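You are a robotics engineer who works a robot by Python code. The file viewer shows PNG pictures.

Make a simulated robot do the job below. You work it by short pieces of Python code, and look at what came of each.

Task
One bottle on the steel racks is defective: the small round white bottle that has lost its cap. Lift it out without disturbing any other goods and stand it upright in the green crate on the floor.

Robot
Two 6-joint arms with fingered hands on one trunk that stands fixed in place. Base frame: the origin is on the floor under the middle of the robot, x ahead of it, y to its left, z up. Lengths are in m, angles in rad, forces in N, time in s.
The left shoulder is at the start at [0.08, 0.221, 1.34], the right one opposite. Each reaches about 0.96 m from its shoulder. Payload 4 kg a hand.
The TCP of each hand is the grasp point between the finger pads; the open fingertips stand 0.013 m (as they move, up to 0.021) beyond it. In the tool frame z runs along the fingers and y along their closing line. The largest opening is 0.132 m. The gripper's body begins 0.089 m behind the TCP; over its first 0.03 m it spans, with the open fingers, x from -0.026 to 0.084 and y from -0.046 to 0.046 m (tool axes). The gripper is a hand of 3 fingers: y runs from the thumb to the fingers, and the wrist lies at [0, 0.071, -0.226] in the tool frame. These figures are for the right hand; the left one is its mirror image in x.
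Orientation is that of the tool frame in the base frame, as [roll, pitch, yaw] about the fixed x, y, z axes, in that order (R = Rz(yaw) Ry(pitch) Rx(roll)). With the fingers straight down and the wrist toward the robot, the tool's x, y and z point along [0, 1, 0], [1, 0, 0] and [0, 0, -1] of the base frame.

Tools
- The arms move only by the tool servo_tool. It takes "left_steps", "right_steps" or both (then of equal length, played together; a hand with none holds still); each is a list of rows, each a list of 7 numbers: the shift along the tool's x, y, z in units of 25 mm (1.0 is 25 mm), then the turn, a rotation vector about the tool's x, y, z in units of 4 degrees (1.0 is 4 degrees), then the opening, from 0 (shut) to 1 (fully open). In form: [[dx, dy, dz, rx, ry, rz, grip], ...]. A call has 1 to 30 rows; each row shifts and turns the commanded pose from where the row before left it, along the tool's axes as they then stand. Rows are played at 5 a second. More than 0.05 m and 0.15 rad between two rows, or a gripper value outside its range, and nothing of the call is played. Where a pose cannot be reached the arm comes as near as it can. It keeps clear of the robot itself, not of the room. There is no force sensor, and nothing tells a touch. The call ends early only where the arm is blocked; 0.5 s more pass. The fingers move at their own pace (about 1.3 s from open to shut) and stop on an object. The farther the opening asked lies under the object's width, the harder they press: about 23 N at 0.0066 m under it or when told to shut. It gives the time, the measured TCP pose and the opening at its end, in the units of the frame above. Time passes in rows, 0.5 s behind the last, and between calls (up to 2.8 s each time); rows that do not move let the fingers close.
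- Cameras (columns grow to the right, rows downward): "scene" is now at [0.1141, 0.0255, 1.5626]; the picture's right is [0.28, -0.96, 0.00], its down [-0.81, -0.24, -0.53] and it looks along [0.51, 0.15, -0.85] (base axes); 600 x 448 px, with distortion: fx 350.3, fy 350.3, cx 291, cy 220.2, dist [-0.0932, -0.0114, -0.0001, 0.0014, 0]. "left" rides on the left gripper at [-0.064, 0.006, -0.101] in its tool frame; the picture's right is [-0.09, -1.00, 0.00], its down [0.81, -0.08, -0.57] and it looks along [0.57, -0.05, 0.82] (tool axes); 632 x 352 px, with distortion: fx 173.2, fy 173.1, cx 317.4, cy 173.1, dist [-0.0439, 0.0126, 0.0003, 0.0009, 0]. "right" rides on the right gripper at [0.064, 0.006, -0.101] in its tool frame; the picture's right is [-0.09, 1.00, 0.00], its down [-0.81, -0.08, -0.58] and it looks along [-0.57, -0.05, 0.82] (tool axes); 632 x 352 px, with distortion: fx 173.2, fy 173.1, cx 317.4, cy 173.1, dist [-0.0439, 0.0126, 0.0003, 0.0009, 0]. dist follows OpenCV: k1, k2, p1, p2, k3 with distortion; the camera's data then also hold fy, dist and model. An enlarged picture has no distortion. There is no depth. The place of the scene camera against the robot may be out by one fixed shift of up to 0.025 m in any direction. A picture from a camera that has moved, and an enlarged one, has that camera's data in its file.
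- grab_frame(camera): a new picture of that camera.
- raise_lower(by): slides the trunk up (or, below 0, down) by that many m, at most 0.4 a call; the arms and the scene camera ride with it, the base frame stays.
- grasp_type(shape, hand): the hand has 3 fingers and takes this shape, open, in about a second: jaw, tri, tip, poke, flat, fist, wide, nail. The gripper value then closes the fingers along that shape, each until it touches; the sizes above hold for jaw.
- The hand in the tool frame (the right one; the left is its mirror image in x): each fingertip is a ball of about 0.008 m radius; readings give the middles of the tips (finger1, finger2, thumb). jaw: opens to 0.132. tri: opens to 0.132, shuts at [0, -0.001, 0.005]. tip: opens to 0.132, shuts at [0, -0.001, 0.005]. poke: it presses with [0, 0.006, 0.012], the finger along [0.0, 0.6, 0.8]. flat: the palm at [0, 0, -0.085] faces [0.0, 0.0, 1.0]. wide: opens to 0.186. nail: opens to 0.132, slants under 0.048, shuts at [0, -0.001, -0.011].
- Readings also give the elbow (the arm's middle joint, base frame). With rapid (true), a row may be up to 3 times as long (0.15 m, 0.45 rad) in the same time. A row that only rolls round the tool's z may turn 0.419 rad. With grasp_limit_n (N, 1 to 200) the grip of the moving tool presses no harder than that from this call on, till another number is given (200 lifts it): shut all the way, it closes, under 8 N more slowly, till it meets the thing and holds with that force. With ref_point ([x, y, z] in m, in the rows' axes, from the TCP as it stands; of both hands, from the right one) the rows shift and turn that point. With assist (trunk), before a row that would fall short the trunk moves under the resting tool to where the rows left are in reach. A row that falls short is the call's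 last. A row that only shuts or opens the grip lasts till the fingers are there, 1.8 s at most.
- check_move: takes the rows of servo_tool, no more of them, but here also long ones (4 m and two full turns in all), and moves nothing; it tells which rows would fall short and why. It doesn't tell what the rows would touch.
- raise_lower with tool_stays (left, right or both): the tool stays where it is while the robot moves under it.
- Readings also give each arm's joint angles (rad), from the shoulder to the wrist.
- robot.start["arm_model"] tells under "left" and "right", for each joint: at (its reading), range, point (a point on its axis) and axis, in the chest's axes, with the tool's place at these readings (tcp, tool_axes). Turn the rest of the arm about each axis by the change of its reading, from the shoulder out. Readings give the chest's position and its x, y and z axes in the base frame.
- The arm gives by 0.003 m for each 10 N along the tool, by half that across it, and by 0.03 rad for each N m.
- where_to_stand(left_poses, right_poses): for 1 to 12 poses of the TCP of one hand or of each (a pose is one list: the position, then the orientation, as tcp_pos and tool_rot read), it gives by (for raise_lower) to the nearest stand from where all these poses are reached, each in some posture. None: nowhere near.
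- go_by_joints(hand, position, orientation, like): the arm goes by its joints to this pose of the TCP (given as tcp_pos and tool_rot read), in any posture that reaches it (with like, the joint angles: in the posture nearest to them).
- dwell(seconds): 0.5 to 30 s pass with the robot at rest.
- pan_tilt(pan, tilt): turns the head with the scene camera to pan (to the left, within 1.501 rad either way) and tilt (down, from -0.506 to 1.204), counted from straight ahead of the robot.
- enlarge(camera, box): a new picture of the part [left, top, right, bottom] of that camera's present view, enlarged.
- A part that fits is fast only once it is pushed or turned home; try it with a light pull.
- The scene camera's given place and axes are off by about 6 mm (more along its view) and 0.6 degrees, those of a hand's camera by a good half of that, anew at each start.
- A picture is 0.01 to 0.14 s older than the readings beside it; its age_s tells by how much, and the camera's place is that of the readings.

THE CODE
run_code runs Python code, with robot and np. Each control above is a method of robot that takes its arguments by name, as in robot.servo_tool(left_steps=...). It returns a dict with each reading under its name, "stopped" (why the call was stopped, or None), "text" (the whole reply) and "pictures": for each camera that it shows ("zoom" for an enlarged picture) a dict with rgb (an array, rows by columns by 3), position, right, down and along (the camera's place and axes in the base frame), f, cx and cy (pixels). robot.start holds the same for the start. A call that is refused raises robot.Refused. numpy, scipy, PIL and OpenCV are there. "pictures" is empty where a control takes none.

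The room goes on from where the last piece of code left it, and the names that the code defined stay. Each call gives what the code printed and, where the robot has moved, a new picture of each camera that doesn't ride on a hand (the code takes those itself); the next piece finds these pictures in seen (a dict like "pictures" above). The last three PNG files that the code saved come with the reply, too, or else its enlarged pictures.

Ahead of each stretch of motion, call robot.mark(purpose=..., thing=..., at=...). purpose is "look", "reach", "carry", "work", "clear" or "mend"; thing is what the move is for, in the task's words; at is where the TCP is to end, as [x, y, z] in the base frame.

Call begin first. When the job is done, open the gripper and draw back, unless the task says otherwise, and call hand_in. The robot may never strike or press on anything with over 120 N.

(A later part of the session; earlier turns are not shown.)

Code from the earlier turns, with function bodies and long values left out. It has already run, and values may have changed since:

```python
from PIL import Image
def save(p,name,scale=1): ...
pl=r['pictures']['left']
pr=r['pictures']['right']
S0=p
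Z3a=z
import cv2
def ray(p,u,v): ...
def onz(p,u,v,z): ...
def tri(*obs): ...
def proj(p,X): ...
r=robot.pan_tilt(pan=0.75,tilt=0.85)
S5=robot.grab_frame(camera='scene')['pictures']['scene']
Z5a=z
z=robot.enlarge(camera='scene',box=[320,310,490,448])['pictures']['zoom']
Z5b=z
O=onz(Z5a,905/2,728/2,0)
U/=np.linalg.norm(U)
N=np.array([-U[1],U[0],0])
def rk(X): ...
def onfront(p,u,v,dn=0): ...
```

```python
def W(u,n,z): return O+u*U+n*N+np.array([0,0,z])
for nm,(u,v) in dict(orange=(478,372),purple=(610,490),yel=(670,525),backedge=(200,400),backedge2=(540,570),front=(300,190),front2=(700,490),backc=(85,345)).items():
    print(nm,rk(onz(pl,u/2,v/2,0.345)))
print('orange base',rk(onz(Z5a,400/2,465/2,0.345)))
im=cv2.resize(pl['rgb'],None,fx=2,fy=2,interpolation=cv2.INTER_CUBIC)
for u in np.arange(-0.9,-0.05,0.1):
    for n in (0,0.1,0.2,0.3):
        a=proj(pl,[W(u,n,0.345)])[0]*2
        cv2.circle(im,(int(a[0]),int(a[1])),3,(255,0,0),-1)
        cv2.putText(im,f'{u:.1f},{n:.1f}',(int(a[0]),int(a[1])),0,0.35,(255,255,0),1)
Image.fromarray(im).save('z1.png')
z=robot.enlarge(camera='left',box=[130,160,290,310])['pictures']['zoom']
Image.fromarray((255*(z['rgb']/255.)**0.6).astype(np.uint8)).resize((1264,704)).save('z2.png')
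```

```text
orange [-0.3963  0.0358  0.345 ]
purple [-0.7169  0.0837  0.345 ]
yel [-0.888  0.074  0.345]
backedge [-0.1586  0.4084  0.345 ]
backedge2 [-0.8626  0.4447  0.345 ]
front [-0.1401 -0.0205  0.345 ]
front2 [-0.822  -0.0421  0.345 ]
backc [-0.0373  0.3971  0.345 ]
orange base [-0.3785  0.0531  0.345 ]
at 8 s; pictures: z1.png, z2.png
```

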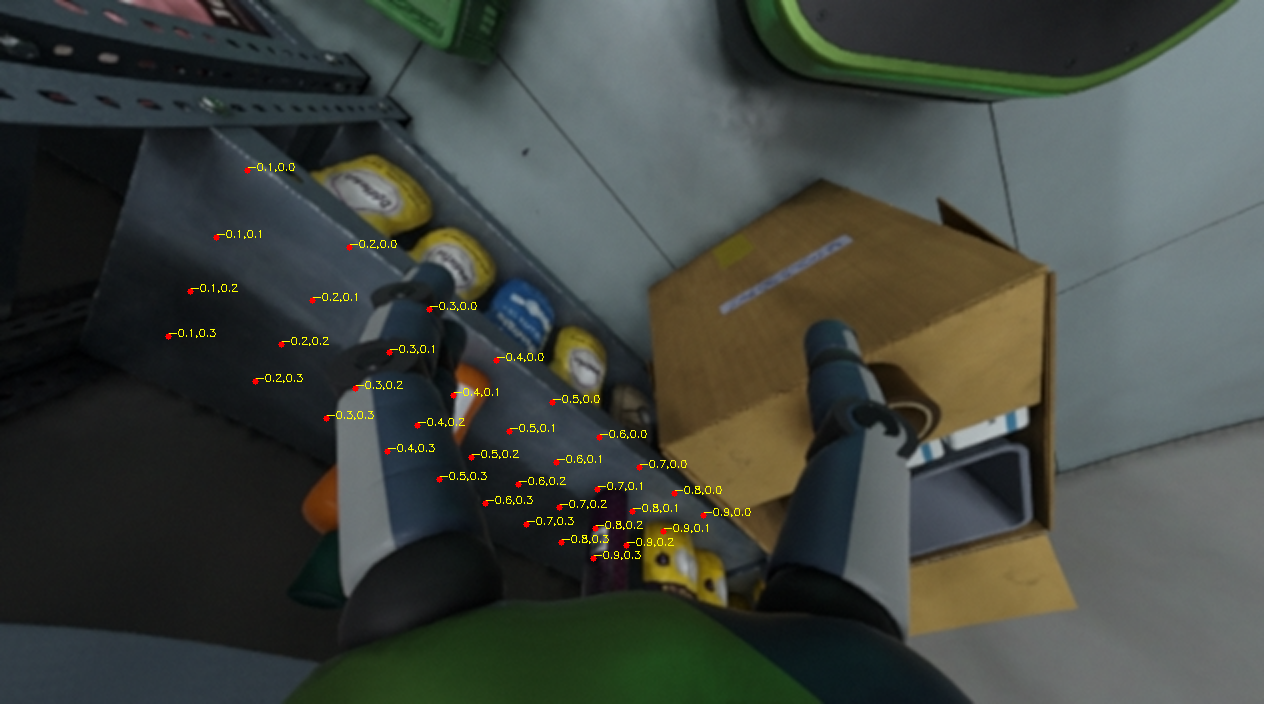

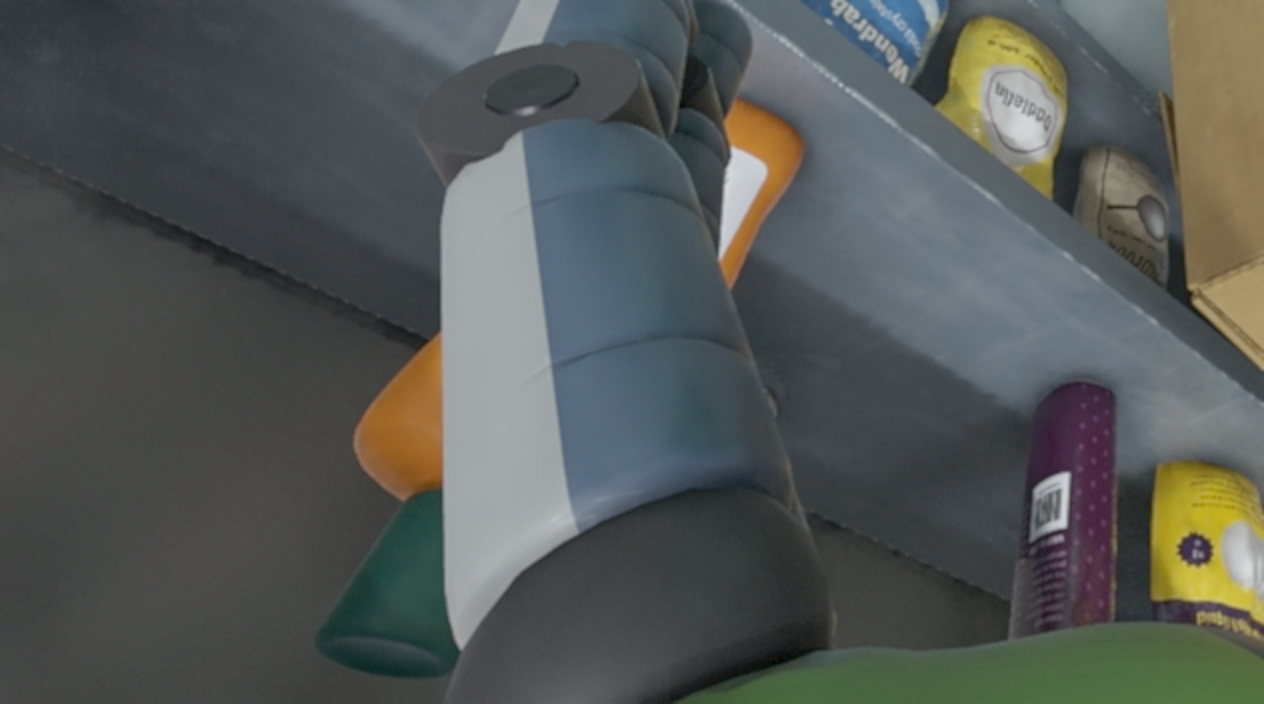

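```python
Zl=z
print(z['rgb'].shape)
print(rk(onz(Zl,775/2,402/2,0.35)))
c=proj(pl,[onz(Zl,775/2,402/2,0.35)])[0];print(c)
z=robot.enlarge(camera='left',box=[int(c[0]-25),int(c[1]-20),int(c[0]+25),int(c[1]+20)])['pictures']['zoom']
Image.fromarray((255*np.clip(z['rgb']/150.,0,1)**0.7).astype(np.uint8)).resize((1264,704)).save('z2.png')
```

```text
(351, 632, 3)
[-0.5713  0.2782  0.35  ]
[239.4182 247.5613]
at 8 s; pictures: z2.png
```

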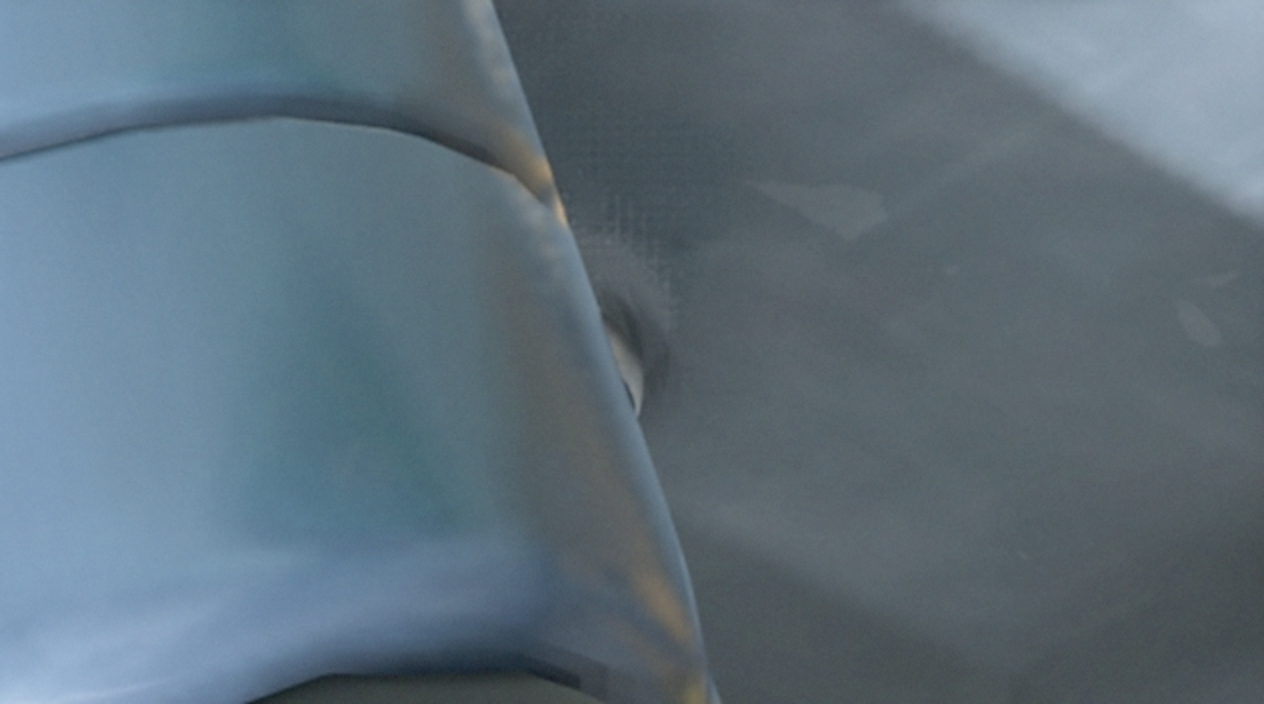

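```python
from scipy.spatial.transform import Rotation as Rot
from scipy.optimize import least_squares
AM=robot.start['arm_model']
def fk(side,q,chest_z=1.3404,pts=False):
    m=AM[side]; R=np.eye(3); t=np.zeros(3); P=[];A=[]
    for i in range(7):
        a=np.array(m['axis'][i]);c=np.array(m['point'][i])
        P.append(R@c+t);A.append(R@a)
        if np.linalg.norm(a)<.5: continue
        Ri=Rot.from_rotvec(a/np.linalg.norm(a)*(q[i]-m['at'][i])).as_matrix()
        t=R@(c-Ri@c)+t; R=R@Ri
    off=np.array([0.002,0.0004,chest_z])
    p=R@np.array(m['tcp'])+t+off; Rt=R@np.array(m['tool_axes']).T
    if pts: return p,Rt,np.array(P)+off,np.array(A)
    return p,Rt
IDX=[0,1,3,4,5,6]
def ik(side,p,R,q0,chest_z):
    m=AM[side]; lo=np.array([m['range'][i][0] for i in IDX]); hi=np.array([m['range'][i][1] for i in IDX])
    def full(x):
        q=np.zeros(7);q[IDX]=x;return q
    def f(x):
        pp,RR=fk(side,full(x),chest_z)
        return np.r_[pp-p,0.3*Rot.from_matrix(RR@R.T).as_rotvec()]
    s=least_squares(f,np.clip(np.array(q0)[IDX],lo+1e-4,hi-1e-4),bounds=(lo,hi))
    return full(s.x),np.linalg.norm(s.fun)
print(fk('left',robot.start['left_joint angles'],pts=True))
# sister bottle size
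zb=1.128
for nm,base,top,capb,l,r_ in [('R',(330,383),(351,113),(349,157),(286,290),(390,290))]:
    b=onz(Z3a,*base,zb); print('front base',b,rk(b))
    o,d=ray(Z3a,*base); h=np.r_[d[:2],0]/np.linalg.norm(d[:2]); c=b+h*0.029
    for zz in np.arange(0,0.22,0.02): print(round(zz,2),proj(Z3a,[c+[0,0,zz]])[0],'mm/px',1000*((c+[0,0,zz]-o)@Z3a['along'])/Z3a['f'])
# crate
for zz in (0.12,0.15,0.17,0.2):
    print(zz,[onz(Z5b,u/2,v/2,zz)[:2] for u,v in [(188,292),(668,108),(930,515)]],[onz(pr,u/2,v/2,zz)[:2] for u,v in [(688,168),(890,266),(1050,78)]])
print('base',[onz(pr,u/2,v/2,0.25)[:2] for u,v in [(580,260),(540,335),(520,50),(345,335)]],[onz(S0,u,v,0.25)[:2] for u,v in [(265,380),(360,410),(230,420)]])
```

```text
(array([0.3309, 0.3609, 0.6078]), array([[-0.001 ,  1.    ,  0.0002],
       [ 1.    ,  0.001 ,  0.0005],
       [ 0.0005,  0.0002, -1.    ]]), array([[0.0797, 0.2201, 1.4444],
       [0.0799, 0.2202, 1.3408],
       [0.0786, 0.2197, 1.2283],
       [0.1104, 0.2336, 0.9654],
       [0.197 , 0.2715, 0.8984],
       [0.4016, 0.3608, 0.8335],
       [0.3566, 0.3608, 0.7798]]), array([[-0.0016, -0.0008,  1.    ],
       [ 0.4005, -0.9164, -0.0001],
       [ 0.    ,  0.    ,  0.    ],
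       [ 0.4005, -0.9164, -0.0001],
       [-0.8798, -0.3846,  0.2793],
       [ 0.3148, -0.9118, -0.2636],
       [ 0.6427,  0.0003,  0.7662]]))
front base [0.4121 0.7758 1.128 ] [-0.5885  0.0748  1.128 ]
0.0 [332.0614 360.0075] mm/px 0.7795018953865767
0.02 [334.2199 337.1827] mm/px 0.7755395941888542
0.04 [336.4006 314.1235] mm/px 0.7715772929911319
0.06 [338.6038 290.8262] mm/px 0.7676149917934095
0.08 [340.8299 267.2872] mm/px 0.7636526905956872
0.1 [343.0792 243.5026] mm/px 0.7596903893979648
0.12 [345.3521 219.4687] mm/px 0.7557280882002424
0.14 [347.649  195.1813] mm/px 0.7517657870025202
0.16 [349.9702 170.6367] mm/px 0.7478034858047977
0.18 [352.3161 145.8305] mm/px 0.7438411846070753
0.2 [354.6871 120.7586] mm/px 0.7398788834093531
0.12 [array([0.614 , 0.2637]), array([0.9805, 0.0753]), array([ 0.8391, -0.1981])] [array([ 0.426 , -0.0042]), array([ 0.8264, -0.2128]), array([0.9689, 0.0735])]
0.15 [array([0.6035, 0.2597]), array([0.9625, 0.0751]), array([ 0.824 , -0.1926])] [array([0.4222, 0.0002]), array([ 0.8039, -0.1987]), array([0.9397, 0.0742])]
0.17 [array([0.5965, 0.257 ]), array([0.9505, 0.0751]), array([ 0.814, -0.189])] [array([0.4196, 0.0031]), array([ 0.7889, -0.1893]), array([0.9203, 0.0747])]
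0.2 [array([0.5861, 0.253 ]), array([0.9325, 0.0749]), array([ 0.7988, -0.1835])] [array([0.4158, 0.0074]), array([ 0.7665, -0.1753]), array([0.8912, 0.0754])]
base [array([ 0.2424, -0.0999]), array([ 0.1465, -0.2304]), array([0.2179, 0.1579]), array([-0.2106, -0.197 ])] [array([0.2395, 0.1575]), array([ 0.2367, -0.1817]), array([0.0819, 0.2295])]
at 8 s; pictures: none, as the robot has not moved
```

```python
print('button',tri((S0,265,404),(pr,461/2,79/2)),'led',tri((S0,342.5,428.5),(pr,522/2,288/2)))
for zz in (0.43,0.46,0.48): print('tape',zz,rk(onz(pl,905/2,385/2,zz)),rk(onz(pl,938/2,412/2,zz)))
print('box',rk(onz(pl,325,145,0)),rk(onz(pl,410,90,0)),rk(onz(pl,665/2,447/2,0.43)),rk(onz(pl,525,135,0.43)))
def Rl(yaw,pitch):
    # left hand side grasp, camera up; yaw = heading of the fingers in the base frame, pitch down
    z=np.array([np.cos(yaw)*np.cos(pitch),np.sin(yaw)*np.cos(pitch),-np.sin(pitch)])
    y=np.array([-np.sin(yaw),np.cos(yaw),0]); return np.stack([np.cross(y,z),y,z],1)
YN=np.arctan2(N[1],N[0]); d2r=np.pi/180
qL0=np.array(r['left_joint angles']); qR0=np.array(r['right_joint angles'])
CZ=0.752
rng=np.random.default_rng(0)
def sols(side,p,R,cz,n=30):
    out=[]
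    for i in range(n):
        q0=np.array([rng.uniform(*x) for x in AM[side]['range']])
        q,e=ik(side,p,R,q0,cz)
        if e<1e-3 and not any(np.abs(q-o).max()<0.02 for o in out): out.append(q)
    return out
for nm,p_,R_ in [('pre',W(-0.49,-0.10,0.55),Rl(YN+15*d2r,7*d2r)),('mid',W(-0.54,0.1,0.47),Rl(YN+10*d2r,25*d2r)),('grasp',W(-0.54,0.30,0.46),Rl(YN+10*d2r,25*d2r)),('out',W(-0.5,-0.08,0.48),Rl(YN+10*d2r,25*d2r)),('crate',np.array([0.70,0.04,0.125]),Rl(-0.5,25*d2r))]:
    for q in sols('left',p_,R_,CZ):
        P=fk('left',q,CZ,True)[2]; print(nm,q,'elbow',rk(P[3]),'wrist',rk(P[5]))
qR1=np.array([0.25,0.05,0,1.85,0.433,-1.9,0.705]); print(fk('right',qR1,CZ,True)[:3])
```

```text
button (array([0.1629, 0.1307, 0.3075]), [0.002442873222089136, 0.0024428732220891022]) led (array([ 0.1589, -0.1268,  0.2888]), [0.007118478224921974, 0.0071184782249219545])
tape 0.43 [-0.6801 -0.386   0.43  ] [-0.7502 -0.4046  0.43  ]
tape 0.46 [-0.6393 -0.3785  0.46  ] [-0.7017 -0.3951  0.46  ]
tape 0.48 [-0.612  -0.3736  0.48  ] [-0.6694 -0.3888  0.48  ]
box [-0.5897 -0.1252  0.    ] [-0.6141 -0.5154  0.    ] [-0.5941 -0.1252  0.43  ] [-0.6219 -0.5237  0.43  ]
pre [ 1.0929 -0.2405  0.      2.5349  0.8829 -1.0645  1.0291] elbow [-0.4155 -0.6025  0.3791] wrist [-0.5004 -0.3346  0.5775]
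pre [ 1.0927 -0.2405  0.      2.5354 -2.2592  1.0647 -2.1119] elbow [-0.4155 -0.6025  0.3791] wrist [-0.5003 -0.3346  0.5776]
mid [ 1.1012  0.3232  0.      1.8279  0.885  -1.2437  1.1087] elbow [-0.4793 -0.4051  0.4091] wrist [-0.5742 -0.1136  0.5653]
mid [ 1.1011  0.3232  0.      1.8285 -2.2569  1.2439 -2.0324] elbow [-0.4792 -0.4051  0.4091] wrist [-0.5741 -0.1136  0.5654]
grasp [ 1.0066  0.8705  0.      0.8531  1.0103 -0.9188  0.7755] elbow [-0.4992 -0.2491  0.5402] wrist [-0.5742  0.0863  0.5553]
grasp [ 1.0066  0.8705  0.      0.8537 -2.1318  0.919  -2.3654] elbow [-0.4992 -0.2491  0.5402] wrist [-0.5741  0.0864  0.5554]
out [ 1.1641 -0.1047  0.      2.4049 -2.2409  1.3761 -1.9453] elbow [-0.4308 -0.5539  0.3755] wrist [-0.5341 -0.2936  0.5754]
out [ 1.1643 -0.1047  0.      2.4044  0.901  -1.3759  1.1958] elbow [-0.4308 -0.5539  0.3755] wrist [-0.5342 -0.2936  0.5754]
crate [-0.0433  0.4864  0.      0.5052 -1.6668  1.0918  2.9406] elbow [-0.2772 -0.4117  0.439 ] wrist [-0.0812 -0.2323  0.2204]
crate [-0.0434  0.4863  0.      0.5048  1.4752 -1.0917 -0.2016] elbow [-0.2772 -0.4118  0.4389] wrist [-0.0812 -0.2324  0.2204]
(array([ 0.5398, -0.2943,  0.2331]), array([[ 0.714 ,  0.487 ,  0.503 ],
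       [ 0.6215, -0.7716, -0.1352],
       [ 0.3223,  0.4092, -0.8537]]), array([[ 0.0797, -0.2216,  0.8557],
       [ 0.0799, -0.2215,  0.7521],
       [ 0.0855, -0.2227,  0.6398],
       [ 0.1353, -0.2353,  0.3796],
       [ 0.2476, -0.2639,  0.3791],
       [ 0.4607, -0.3184,  0.4546],
       [ 0.4658, -0.2909,  0.3904]]))
at 8 s; pictures: none, as the robot has not moved
```

```python
def pose(r,side): return np.array(r[side+'_tcp_pos']),Rot.from_euler('xyz',r[side+'_tool_rot']).as_matrix()
def rows_from(poses,grips):
    rows=[]
    for (p0,R0),(p1,R1),g in zip(poses[:-1],poses[1:],np.broadcast_to(grips,len(poses)-1)):
        d=R0.T@(p1-p0); w=Rot.from_matrix(R0.T@R1).as_rotvec()
        rows.append([*map(float,d/0.025),*map(float,w/(4*d2r)),float(g)])
    return rows
def rowmax(rows):
    a=np.array(rows); return np.linalg.norm(a[:,:3],axis=1).max()*0.025,np.linalg.norm(a[:,3:6],axis=1).max()*4*d2r
def ease(n,k=0.25):
    t=(np.arange(n)+0.5)/n; v=np.minimum(1,np.minimum(t,1-t)/k); v=np.sin(v*np.pi/2); return np.r_[0,np.cumsum(v)/v.sum()]
def lerp(a,b,s):
    return a[0]+(b[0]-a[0])*s, a[1]@Rot.from_rotvec(Rot.from_matrix(a[1].T@b[1]).as_rotvec()*s).as_matrix()
HP=np.array([[0,.082,.013],[0,-.084,.013],[-.09,0.006,-.1],[0.028,0.046,-0.138],[0.028,-0.046,-0.138],[0,0.071,-0.226]])
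CZ1=0.81; dz=1.3404-CZ1
PRE=(W(-0.50,-0.08,0.55),Rl(YN+14*d2r,7*d2r))
qL1,e=ik('left',*PRE,[1.09,-0.24,0,2.5,0.88,-1.06,1.03],CZ1);print(qL1,e)
qR1=np.array([0.3,0.2,0,1.7,0.433,-1.85,0.705]);print(fk('right',qR1,CZ1,True)[0::2])
n=20; ss=ease(n)
a=pose(r,'left'); b=(PRE[0]+[0,0,dz],PRE[1])
PLs=[lerp(a,b,s) for s in ss]
q=qL0
for p_,R_ in PLs:
    q,e=ik('left',p_,R_,q,1.3404); print(q,round(e,4),'max n',max(rk(p_+R_@h)[1] for h in HP).round(3))
PRs=[fk('right',qR0+(qR1-qR0)*s) for s in ss]
rowsL=rows_from(PLs,1.0); rowsR=rows_from(PRs,1.0); print(rowmax(rowsL),rowmax(rowsR))
print(robot.check_move(left_steps=rowsL,right_steps=rowsR)['text'])
```

```text
[ 1.1222 -0.2675  0.      2.3627  1.0235 -0.9798  0.813 ] 1.0261531688100696e-12
(array([ 0.5984, -0.3367,  0.3075]), array([[ 0.0797, -0.2216,  0.9137],
       [ 0.0799, -0.2215,  0.8101],
       [ 0.1014, -0.228 ,  0.6999],
       [ 0.1871, -0.2543,  0.4503],
       [ 0.2978, -0.2885,  0.4498],
       [ 0.5079, -0.3536,  0.5253],
       [ 0.5178, -0.3269,  0.4613]]))
[ 0.4168 -0.0091  0.      1.2923 -0.2795 -1.9284 -0.4269] 0.0 max n -0.217
[ 0.4331 -0.0191  0.      1.3212 -0.2685 -1.9334 -0.4287] 0.0 max n -0.214
[ 0.4807 -0.0455  0.      1.3994 -0.2349 -1.9465 -0.4322] 0.0 max n -0.205
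[ 0.5548 -0.0797  0.      1.5069 -0.1774 -1.9637 -0.4329] 0.0 max n -0.192
[ 0.6476 -0.1135  0.      1.6225 -0.0966 -1.9817 -0.4256] 0.0 max n -0.177
[ 0.7487 -0.1416  0.      1.7299  0.0034 -1.9983 -0.4058] 0.0 max n -0.161
[ 0.8474 -0.1642  0.      1.8201  0.1149 -2.0071 -0.3721] 0.0009 max n -0.147
[ 0.9399 -0.1829  0.      1.8956  0.2349 -2.0071 -0.3236] 0.0025 max n -0.135
[ 1.0254 -0.1951  0.      1.9597  0.3611 -2.0071 -0.2599] 0.0023 max n -0.124
[ 1.104  -0.2016  0.      2.0147  0.4911 -2.0051 -0.1822] 0.0 max n -0.115
[ 1.1704 -0.2123  0.      2.0625  0.6199 -1.9764 -0.0937] 0.0 max n -0.108
[ 1.2244 -0.2239  0.      2.1055  0.7429 -1.9291  0.0023] 0.0 max n -0.103
[ 1.2644 -0.2368  0.      2.1455  0.8549 -1.861   0.1022] 0.0 max n -0.098
[ 1.2889 -0.2509  0.      2.184   0.9515 -1.7707  0.2032] 0.0 max n -0.095
[ 1.2961 -0.2653  0.      2.2216  1.0286 -1.6578  0.3045] 0.0 max n -0.093
[ 1.2846 -0.278   0.      2.2586  1.0825 -1.5228  0.4069] 0.0 max n -0.092
[ 1.2542 -0.2861  0.      2.2941  1.1083 -1.3693  0.513 ] 0.0 max n -0.09
[ 1.2106 -0.2864  0.      2.3242  1.1024 -1.2168  0.6187] 0.0 max n -0.076
[ 1.1663 -0.2797  0.      2.3461  1.0725 -1.09    0.7153] 0.0 max n -0.061
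[ 1.1339 -0.2713  0.      2.3587  1.0384 -1.0079  0.7864] 0.0 max n -0.051
[ 1.1222 -0.2675  0.      2.3627  1.0235 -0.9798  0.813 ] 0.0 max n -0.047
(np.float64(0.032469271352000555), np.float64(0.16712090773301017)) (np.float64(0.033125450337350947), np.float64(0.07096990739064983))
every row is in reach
left fingertips at the last pose, as now bent (base frame): [[0.304, 0.645, 1.092], [0.303, 0.643, 1.068], [0.431, 0.567, 1.08]]
right fingertips at the last pose, as now bent (base frame): [[0.64, -0.39, 0.868], [0.622, -0.404, 0.86], [0.569, -0.277, 0.8]]
at 8 s; pictures: scene
```

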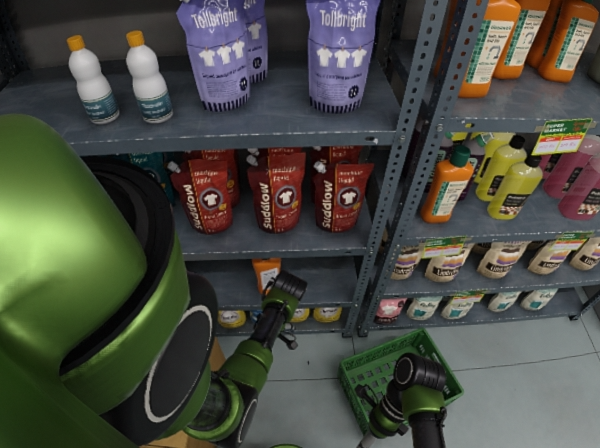

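```python
PRE=(W(-0.495,-0.11,0.55),Rl(YN+14*d2r,7*d2r))
qL1,e=ik('left',*PRE,qL1,CZ1);print(qL1,e)
n=22; ss=ease(n,0.2)
PLs=[fk('left',qL0+(qL1-qL0)*s) for s in ss]
mx=[max(rk(p_+R_@h)[1] for h in HP) for p_,R_ in PLs]; print(np.round(mx,3))
PRs=[fk('right',qR0+(qR1-qR0)*s) for s in ss]
rowsL=rows_from(PLs,1.0); rowsR=rows_from(PRs,1.0); print(rowmax(rowsL),rowmax(rowsR))
c=robot.check_move(left_steps=rowsL,right_steps=rowsR)['text'];print(c)
if max(mx)<-0.07 and rowmax(rowsL)[1]<0.148 and 'every row is in reach' in c:
    robot.mark(purpose="reach", thing="small round white bottle without cap", at=PRE[0].tolist())
    r=robot.servo_tool(left_steps=rowsL,right_steps=rowsR); print(r['text'])
    if r['stopped'] is None and rk(r['left_tcp_pos'])[1]<-0.09:
        r=robot.raise_lower(by=-0.4); print(r['stopped'])
        if r['stopped'] is None:
            r=robot.raise_lower(by=CZ1-r['chest position'][2]); print(r['text'])
    L1=robot.grab_frame(camera='left')['pictures']['left']; save(L1,'l.png',2)
```

```text
[ 1.1453 -0.3568  0.      2.4299  1.0545 -0.9859  0.7777] 4.962222227874421e-14
[-0.218 -0.213 -0.2   -0.181 -0.158 -0.135 -0.113 -0.094 -0.077 -0.064
 -0.053 -0.046 -0.042 -0.042 -0.045 -0.05  -0.059 -0.069 -0.068 -0.069
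 -0.072 -0.076 -0.077]
(np.float64(0.03602773558294792), np.float64(0.15276741314046727)) (np.float64(0.029259987019522083), np.float64(0.0617812820562324))
every row is in reach
left fingertips at the last pose, as now bent (base frame): [[0.289, 0.622, 1.09], [0.287, 0.62, 1.066], [0.415, 0.543, 1.078]]
right fingertips at the last pose, as now bent (base frame): [[0.64, -0.39, 0.869], [0.622, -0.404, 0.86], [0.569, -0.277, 0.801]]
at 8 s; pictures: scene
```

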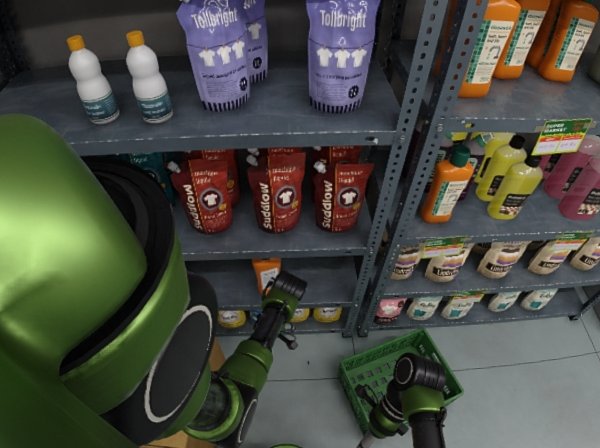

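```python
n=24; ss=ease(n,0.2)
def qs(s):
    w=np.full(7,s); w[1]=s+0.75*s*(1-s); w[3]=s+0.55*s*(1-s); return qL0+(qL1-qL0)*w
PLs=[fk('left',qs(s)) for s in ss]
mx=[max(rk(p_+R_@h)[1] for h in HP) for p_,R_ in PLs]; print(np.round(mx,3))
PRs=[fk('right',qR0+(qR1-qR0)*s) for s in ss]
rowsL=rows_from(PLs,1.0); rowsR=rows_from(PRs,1.0); print(rowmax(rowsL),rowmax(rowsR))
c=robot.check_move(left_steps=rowsL,right_steps=rowsR)['text'];print(c)
if max(mx)<-0.07 and rowmax(rowsL)[1]<0.148 and 'every row is in reach' in c:
    robot.mark(purpose="reach", thing="small round white bottle without cap", at=PRE[0].tolist())
    r=robot.servo_tool(left_steps=rowsL,right_steps=rowsR); print(r['text'])
    if r['stopped'] is None and rk(r['left_tcp_pos'])[1]<-0.09:
        r=robot.raise_lower(by=-0.4); print(r['stopped'])
        if r['stopped'] is None:
            r=robot.raise_lower(by=CZ1-r['chest position'][2]); print(r['text'])
    L1=robot.grab_frame(camera='left')['pictures']['left']; save(L1,'l.png',2)
```

```text
[-0.218 -0.213 -0.202 -0.185 -0.164 -0.142 -0.123 -0.106 -0.092 -0.08
 -0.07  -0.064 -0.06  -0.059 -0.06  -0.063 -0.067 -0.074 -0.081 -0.081
 -0.078 -0.077 -0.077 -0.077 -0.077]
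(np.float64(0.030938144662991024), np.float64(0.14526526116636648)) (np.float64(0.026807847884139605), np.float64(0.0566388400514575))
every row is in reach
left fingertips at the last pose, as now bent (base frame): [[0.289, 0.622, 1.09], [0.287, 0.62, 1.066], [0.415, 0.544, 1.078]]
right fingertips at the last pose, as now bent (base frame): [[0.64, -0.39, 0.868], [0.622, -0.403, 0.86], [0.569, -0.277, 0.8]]
at 8 s; pictures: scene
```

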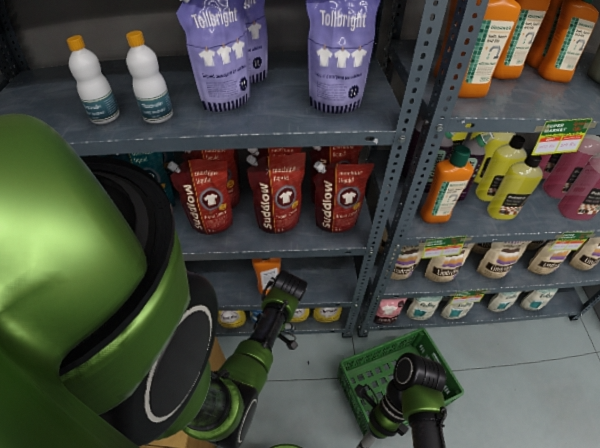

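```python
robot.mark(purpose="reach", thing="small round white bottle without cap", at=PRE[0].tolist())
r=robot.servo_tool(left_steps=rowsL,right_steps=rowsR); print(r['text'])
if r['stopped'] is None and rk(r['left_tcp_pos'])[1]<-0.09:
    r=robot.raise_lower(by=-0.4); print(r['stopped'])
    if r['stopped'] is None:
        r=robot.raise_lower(by=CZ1-r['chest position'][2]); print(r['text'])
L1=robot.grab_frame(camera='left')['pictures']['left']; save(L1,'l.png',2)
```

```text
time: 13.6
left_tcp_pos: [0.3513, 0.5786, 1.0781]
left_tool_rot: [3.132, 1.446, -2.119]
left_opening: 0.1319
left_shape: jaw
left_fingertips: [[-0.0119, 0.0739, 0.0055], [0.0125, 0.0745, 0.005], [-0.0009, -0.0753, 0.004]]
left_joint angles: [1.14, -0.354, 0.0, 2.429, 1.049, -0.979, 0.784]
left_elbow: [0.0396, 0.1358, 0.9775]
right_tcp_pos: [0.5965, -0.3381, 0.8359]
right_tool_rot: [2.658, -0.359, 0.66]
right_opening: 0.1318
right_shape: jaw
right_fingertips: [[0.0115, 0.0741, 0.0048], [-0.0118, 0.0735, 0.0049], [-0.0007, -0.0746, 0.0035]]
right_joint angles: [0.304, 0.194, 0.0, 1.707, 0.435, -1.848, 0.7]
right_elbow: [0.1815, -0.2529, 0.9792]
left joints allow a turn about the tool's z of: [4.363, -1.047]
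right joints allow a turn about the tool's z of: [2.094, -3.84]
trunk travel left (down, up): [-0.593, 0.247]
chest position: [0.0029, -0.0012, 1.3402]
chest axes: [[1.0, 0.0, -0.0015], [0.0, 1.0, 0.0001], [0.0015, -0.0001, 1.0]]
head pan, tilt: [0.749, 0.848]
None
time: 21.3
left_tcp_pos: [0.3486, 0.5795, 0.5466]
left_tool_rot: [3.132, 1.448, -2.119]
left_opening: 0.1319
left_shape: jaw
left_fingertips: [[-0.0119, 0.0739, 0.0055], [0.0125, 0.0745, 0.005], [-0.0009, -0.0753, 0.004]]
left_joint angles: [1.143, -0.354, 0.0, 2.428, 1.051, -0.981, 0.78]
left_elbow: [0.0398, 0.1345, 0.4435]
right_tcp_pos: [0.5976, -0.3366, 0.3035]
right_tool_rot: [2.66, -0.36, 0.659]
right_opening: 0.1318
right_shape: jaw
right_fingertips: [[0.0115, 0.0741, 0.0048], [-0.0118, 0.0735, 0.0049], [-0.0007, -0.0746, 0.0035]]
right_joint angles: [0.302, 0.194, 0.0, 1.705, 0.435, -1.848, 0.7]
right_elbow: [0.1861, -0.2541, 0.4507]
trunk travel left (down, up): [-0.06, 0.78]
chest position: [0.0011, 0.0004, 0.8084]
chest axes: [[1.0, 0.0, -0.0015], [0.0, 1.0, 0.0001], [0.0015, -0.0001, 1.0]]
head pan, tilt: [0.749, 0.848]
at 21 s; pictures: scene, l.png
```

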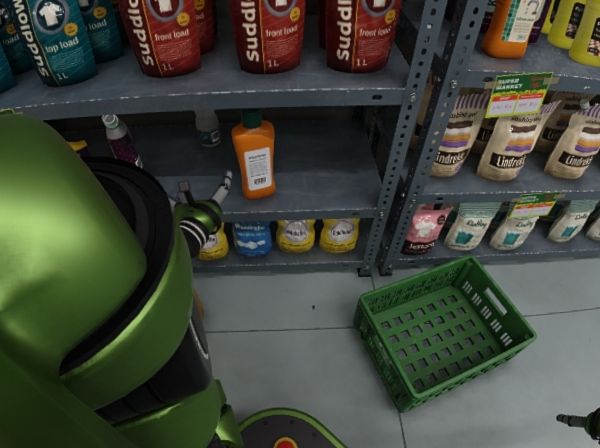

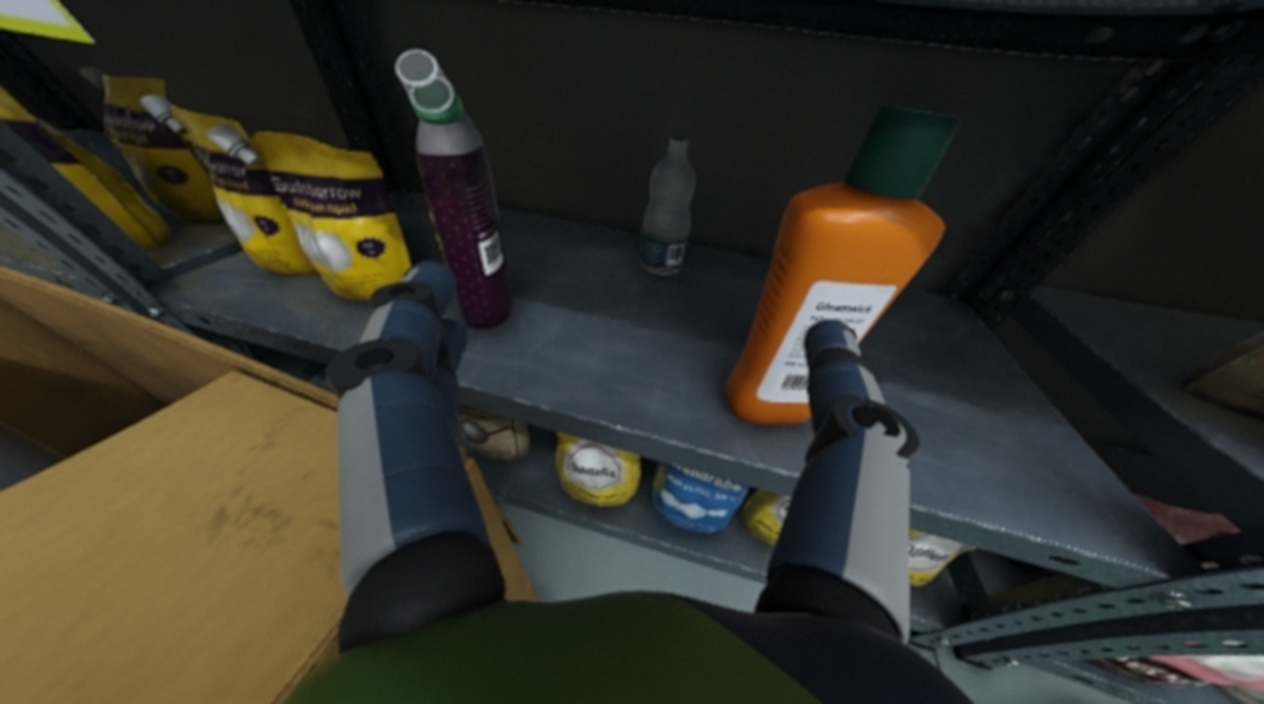

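```python
S6=seen['scene']
def bright(p,name,g=0.6,s=2):
    im=Image.fromarray((255*(p['rgb']/255.)**g).astype(np.uint8)); im.resize((im.width*s,im.height*s),Image.LANCZOS).save(name)
ZL1=robot.enlarge(camera='left',box=[290,60,380,145])['pictures']['zoom']; bright(ZL1,'z1.png')
ZS1=robot.enlarge(camera='scene',box=[90,90,290,230])['pictures']['zoom']; bright(ZS1,'z2.png')
ZL2=robot.enlarge(camera='left',box=[180,10,500,250])['pictures']['zoom']; bright(ZL2,'z3.png')
```

```text
at 21 s; pictures: z1.png, z2.png, z3.png
```

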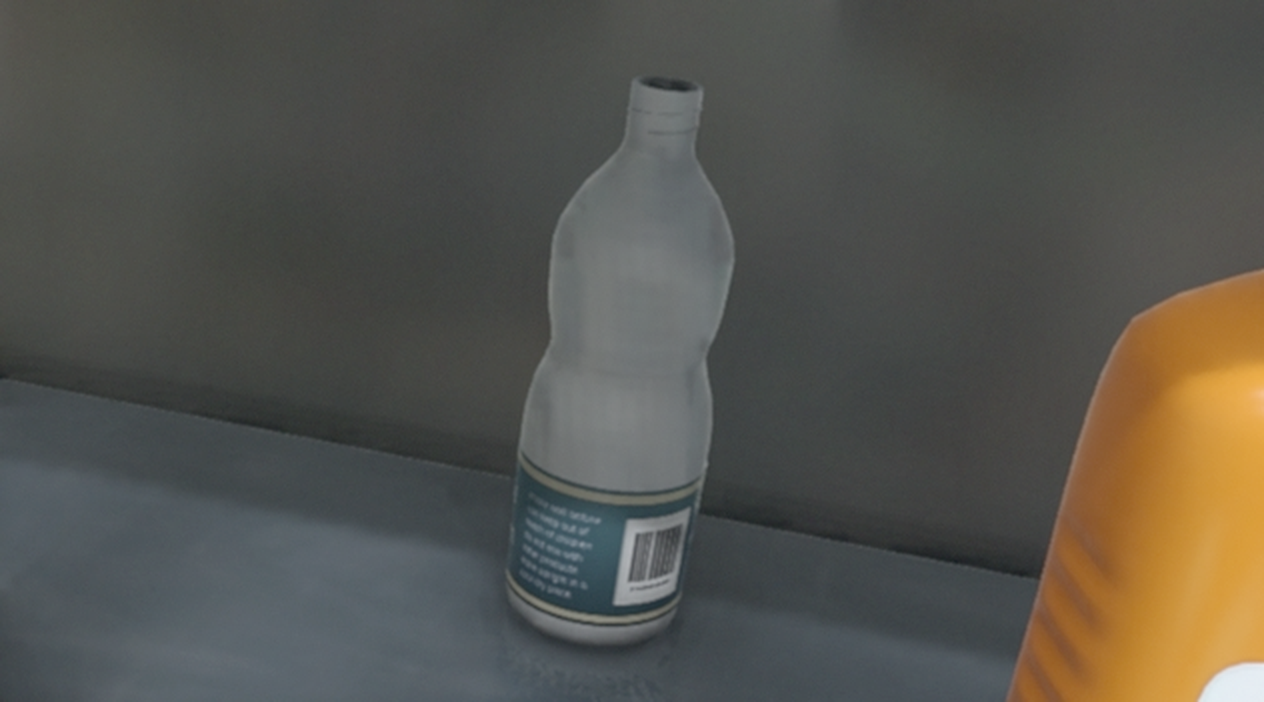

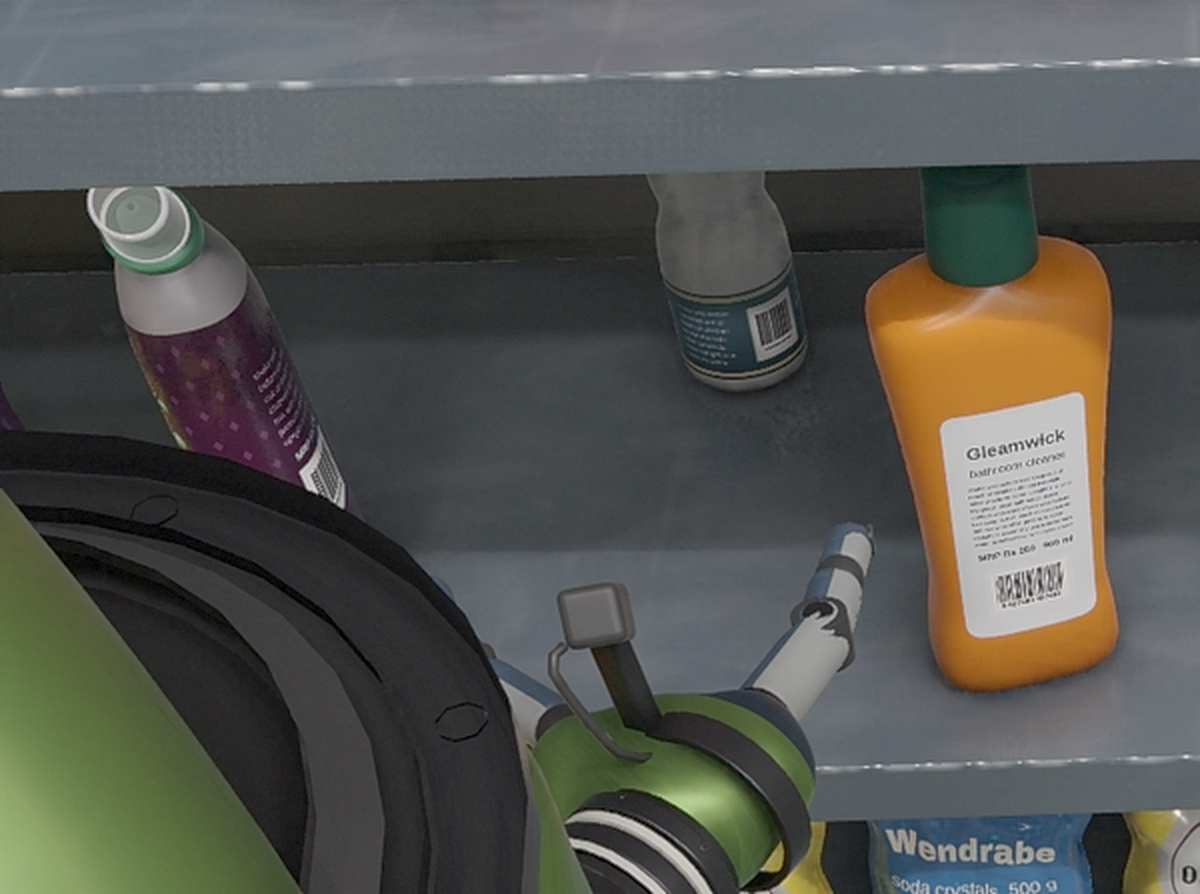

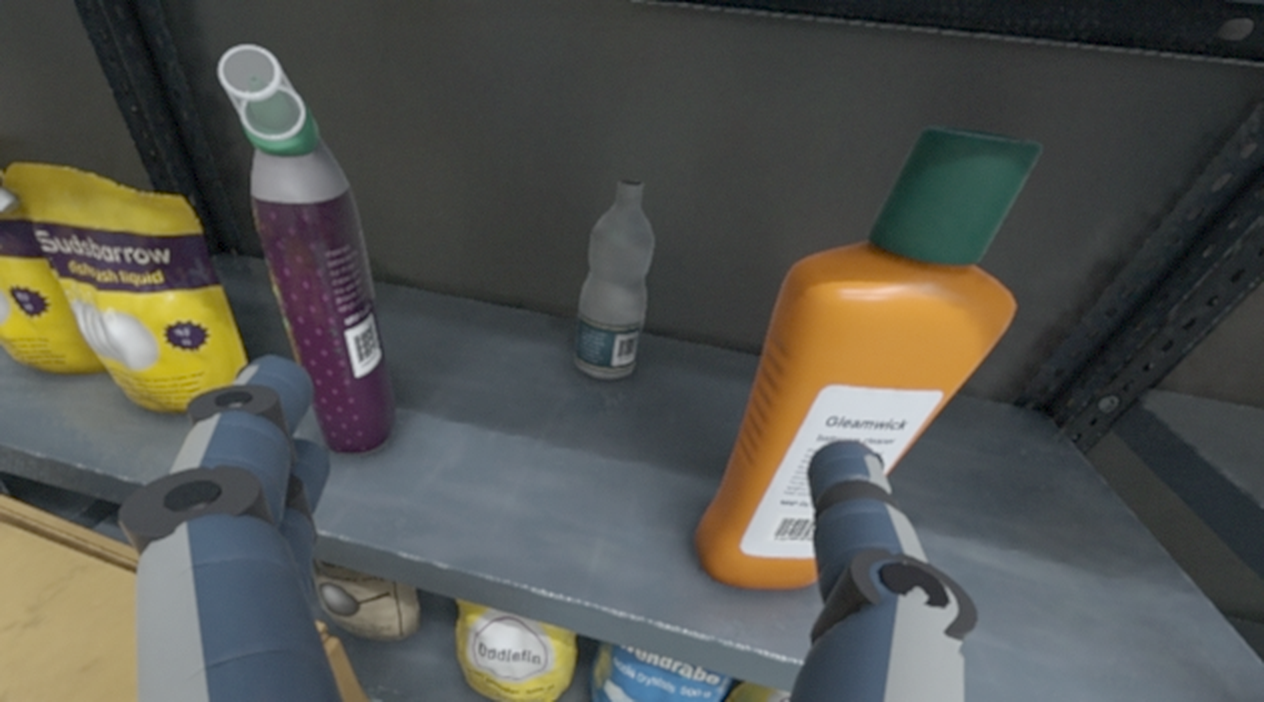

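```python
pL,RL=pose(r,'left')
th=pL+RL@np.array(r['left_fingertips'][2])
print('thumb proj scene',proj(ZS1,[th])*2,'left',proj(ZL2,[th])*2, 'f1/f2',proj(ZL2,[pL+RL@np.array(t) for t in r['left_fingertips'][:2]])*2)
pRr,RRr=pose(r,'right'); print('rthumb',proj(S6,[pRr+RRr@np.array(r['right_fingertips'][2])]))
def T(*obs):
    X,e=tri(*[(p,u/2,v/2) for p,u,v in obs]); return X,rk(X),np.round(e,4)
print('barcode',T((ZL1,656,553),(ZS1,773,325)))
print('front base',T((ZL1,595,645),(ZS1,745,392)))
print('orange label TL',T((ZL2,825,386),(ZS1,942,420)))
print('orange label TR',T((ZL2,942,392),(ZS1,1084,393)))
print('orange label BL',T((ZL2,742,553),(ZS1,968,636)))
print('purple top',T((ZL2,250,70),(ZS1,128,200)))
for zz in (0.335,0.345,0.355):
    print(zz,'target front',rk(onz(ZL1,595/2,645/2,zz)),rk(onz(ZS1,745/2,392/2,zz)),'edge',rk(onz(ZL2,250,290,zz)),rk(onz(ZL2,400,331,zz)),rk(onz(ZS1,500,381,zz)),'orange L',rk(onz(ZL2,700/2,555/2,zz)),rk(onz(ZS1,940/2,675/2,zz)),'purple R',rk(onz(ZL2,392/2,435/2,zz)))
print(rk(L1['position']),rk(S6['position']))
ZS2=robot.enlarge(camera='scene',box=[340,245,550,420])['pictures']['zoom']; bright(ZS2,'z2.png',0.8)
ZS3=robot.enlarge(camera='scene',box=[200,60,460,290])['pictures']['zoom']; bright(ZS3,'z3.png',0.8)
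```

```text
thumb proj scene [[836.9237 579.7745]] left [[856.0327 471.9666]] f1/f2 [[259.8713 380.2968]
 [281.6234 467.1912]]
rthumb [[558.4046 423.7859]]
barcode (array([0.6625, 0.9388, 0.3446]), array([-0.5263,  0.3671,  0.3446]), array([0.0009, 0.0009]))
front base (array([0.64  , 0.9454, 0.3024]), array([-0.5468,  0.3559,  0.3024]), array([0.0037, 0.0037]))
orange label TL (array([0.5401, 0.6275, 0.5014]), array([-0.3931,  0.0602,  0.5014]), array([0.0048, 0.0048]))
orange label TR (array([0.5935, 0.5936, 0.5043]), array([-0.3314,  0.0739,  0.5043]), array([0.0041, 0.0041]))
orange label BL (array([0.5269, 0.6167, 0.3827]), array([-0.3949,  0.0433,  0.3827]), array([0.0074, 0.0074]))
purple top (array([0.3278, 0.8838, 0.5976]), array([-0.7245,  0.0919,  0.5976]), array([0.0072, 0.0072]))
0.335 target front [-0.537   0.2954  0.335 ] [-0.5396  0.3158  0.335 ] edge [-0.5523 -0.0055  0.335 ] [-0.3445 -0.004   0.335 ] [-0.3818  0.0149  0.335 ] orange L [-0.4142  0.0658  0.335 ] [-0.414   0.0762  0.335 ] purple R [-0.7042  0.1151  0.335 ]
0.345 target front [-0.535   0.2782  0.345 ] [-0.5363  0.3023  0.345 ] edge [-0.5498 -0.0122  0.345 ] [-0.3491 -0.0108  0.345 ] [-0.3808  0.0056  0.345 ] orange L [-0.4164  0.0566  0.345 ] [-0.4125  0.0661  0.345 ] purple R [-0.6964  0.1042  0.345 ]
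0.355 target front [-0.5329  0.2611  0.355 ] [-0.5331  0.2888  0.355 ] edge [-0.5472 -0.0189  0.355 ] [-0.3538 -0.0176  0.355 ] [-0.3797 -0.0037  0.355 ] orange L [-0.4186  0.0474  0.355 ] [-0.411   0.0559  0.355 ] purple R [-0.6886  0.0933  0.355 ]
[-0.4784 -0.1999  0.6241] [-0.3064 -0.6446  1.0461]
at 21 s; pictures: z2.png, z3.png
```

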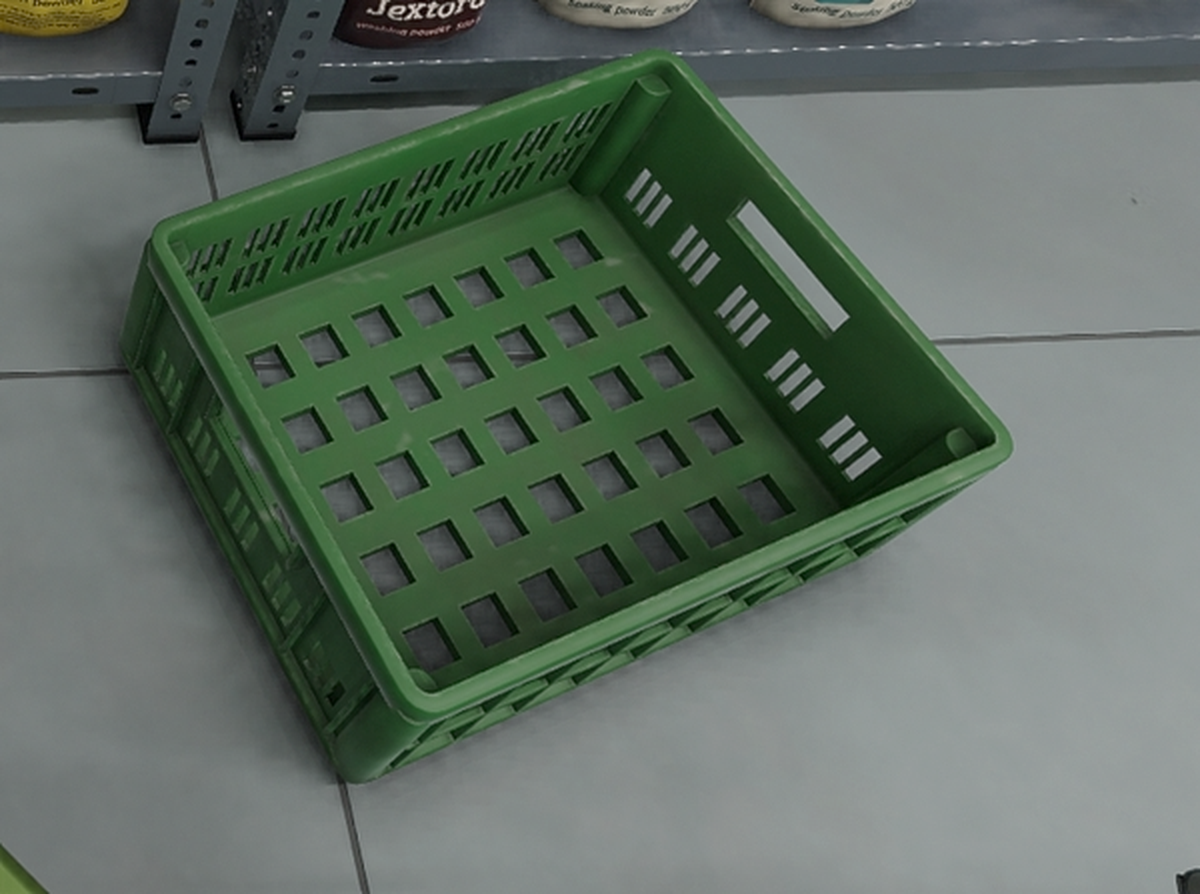

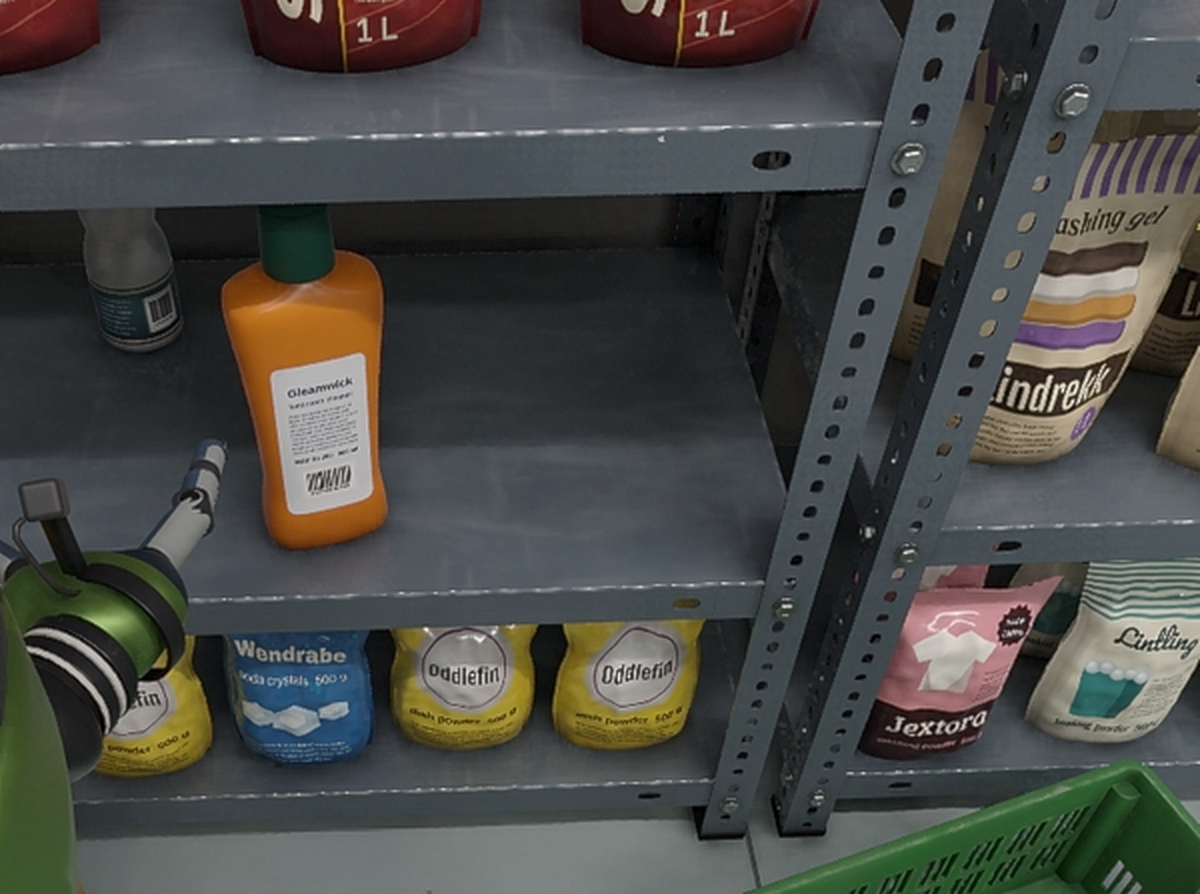

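```python
ZL3=robot.enlarge(camera='left',box=[450,240,632,352])['pictures']['zoom']; bright(ZL3,'z1.png')
ZS4=robot.enlarge(camera='scene',box=[530,390,600,445])['pictures']['zoom']; bright(ZS4,'z2.png')
R1=robot.grab_frame(camera='right')['pictures']['right']; save(R1,'r.png',2)
print(proj(ZS4,[pRr+RRr@np.array(r['right_fingertips'][2])])*2)
```

```text
[[397.8582 405.242 ]]
at 21 s; pictures: z1.png, z2.png, r.png
```

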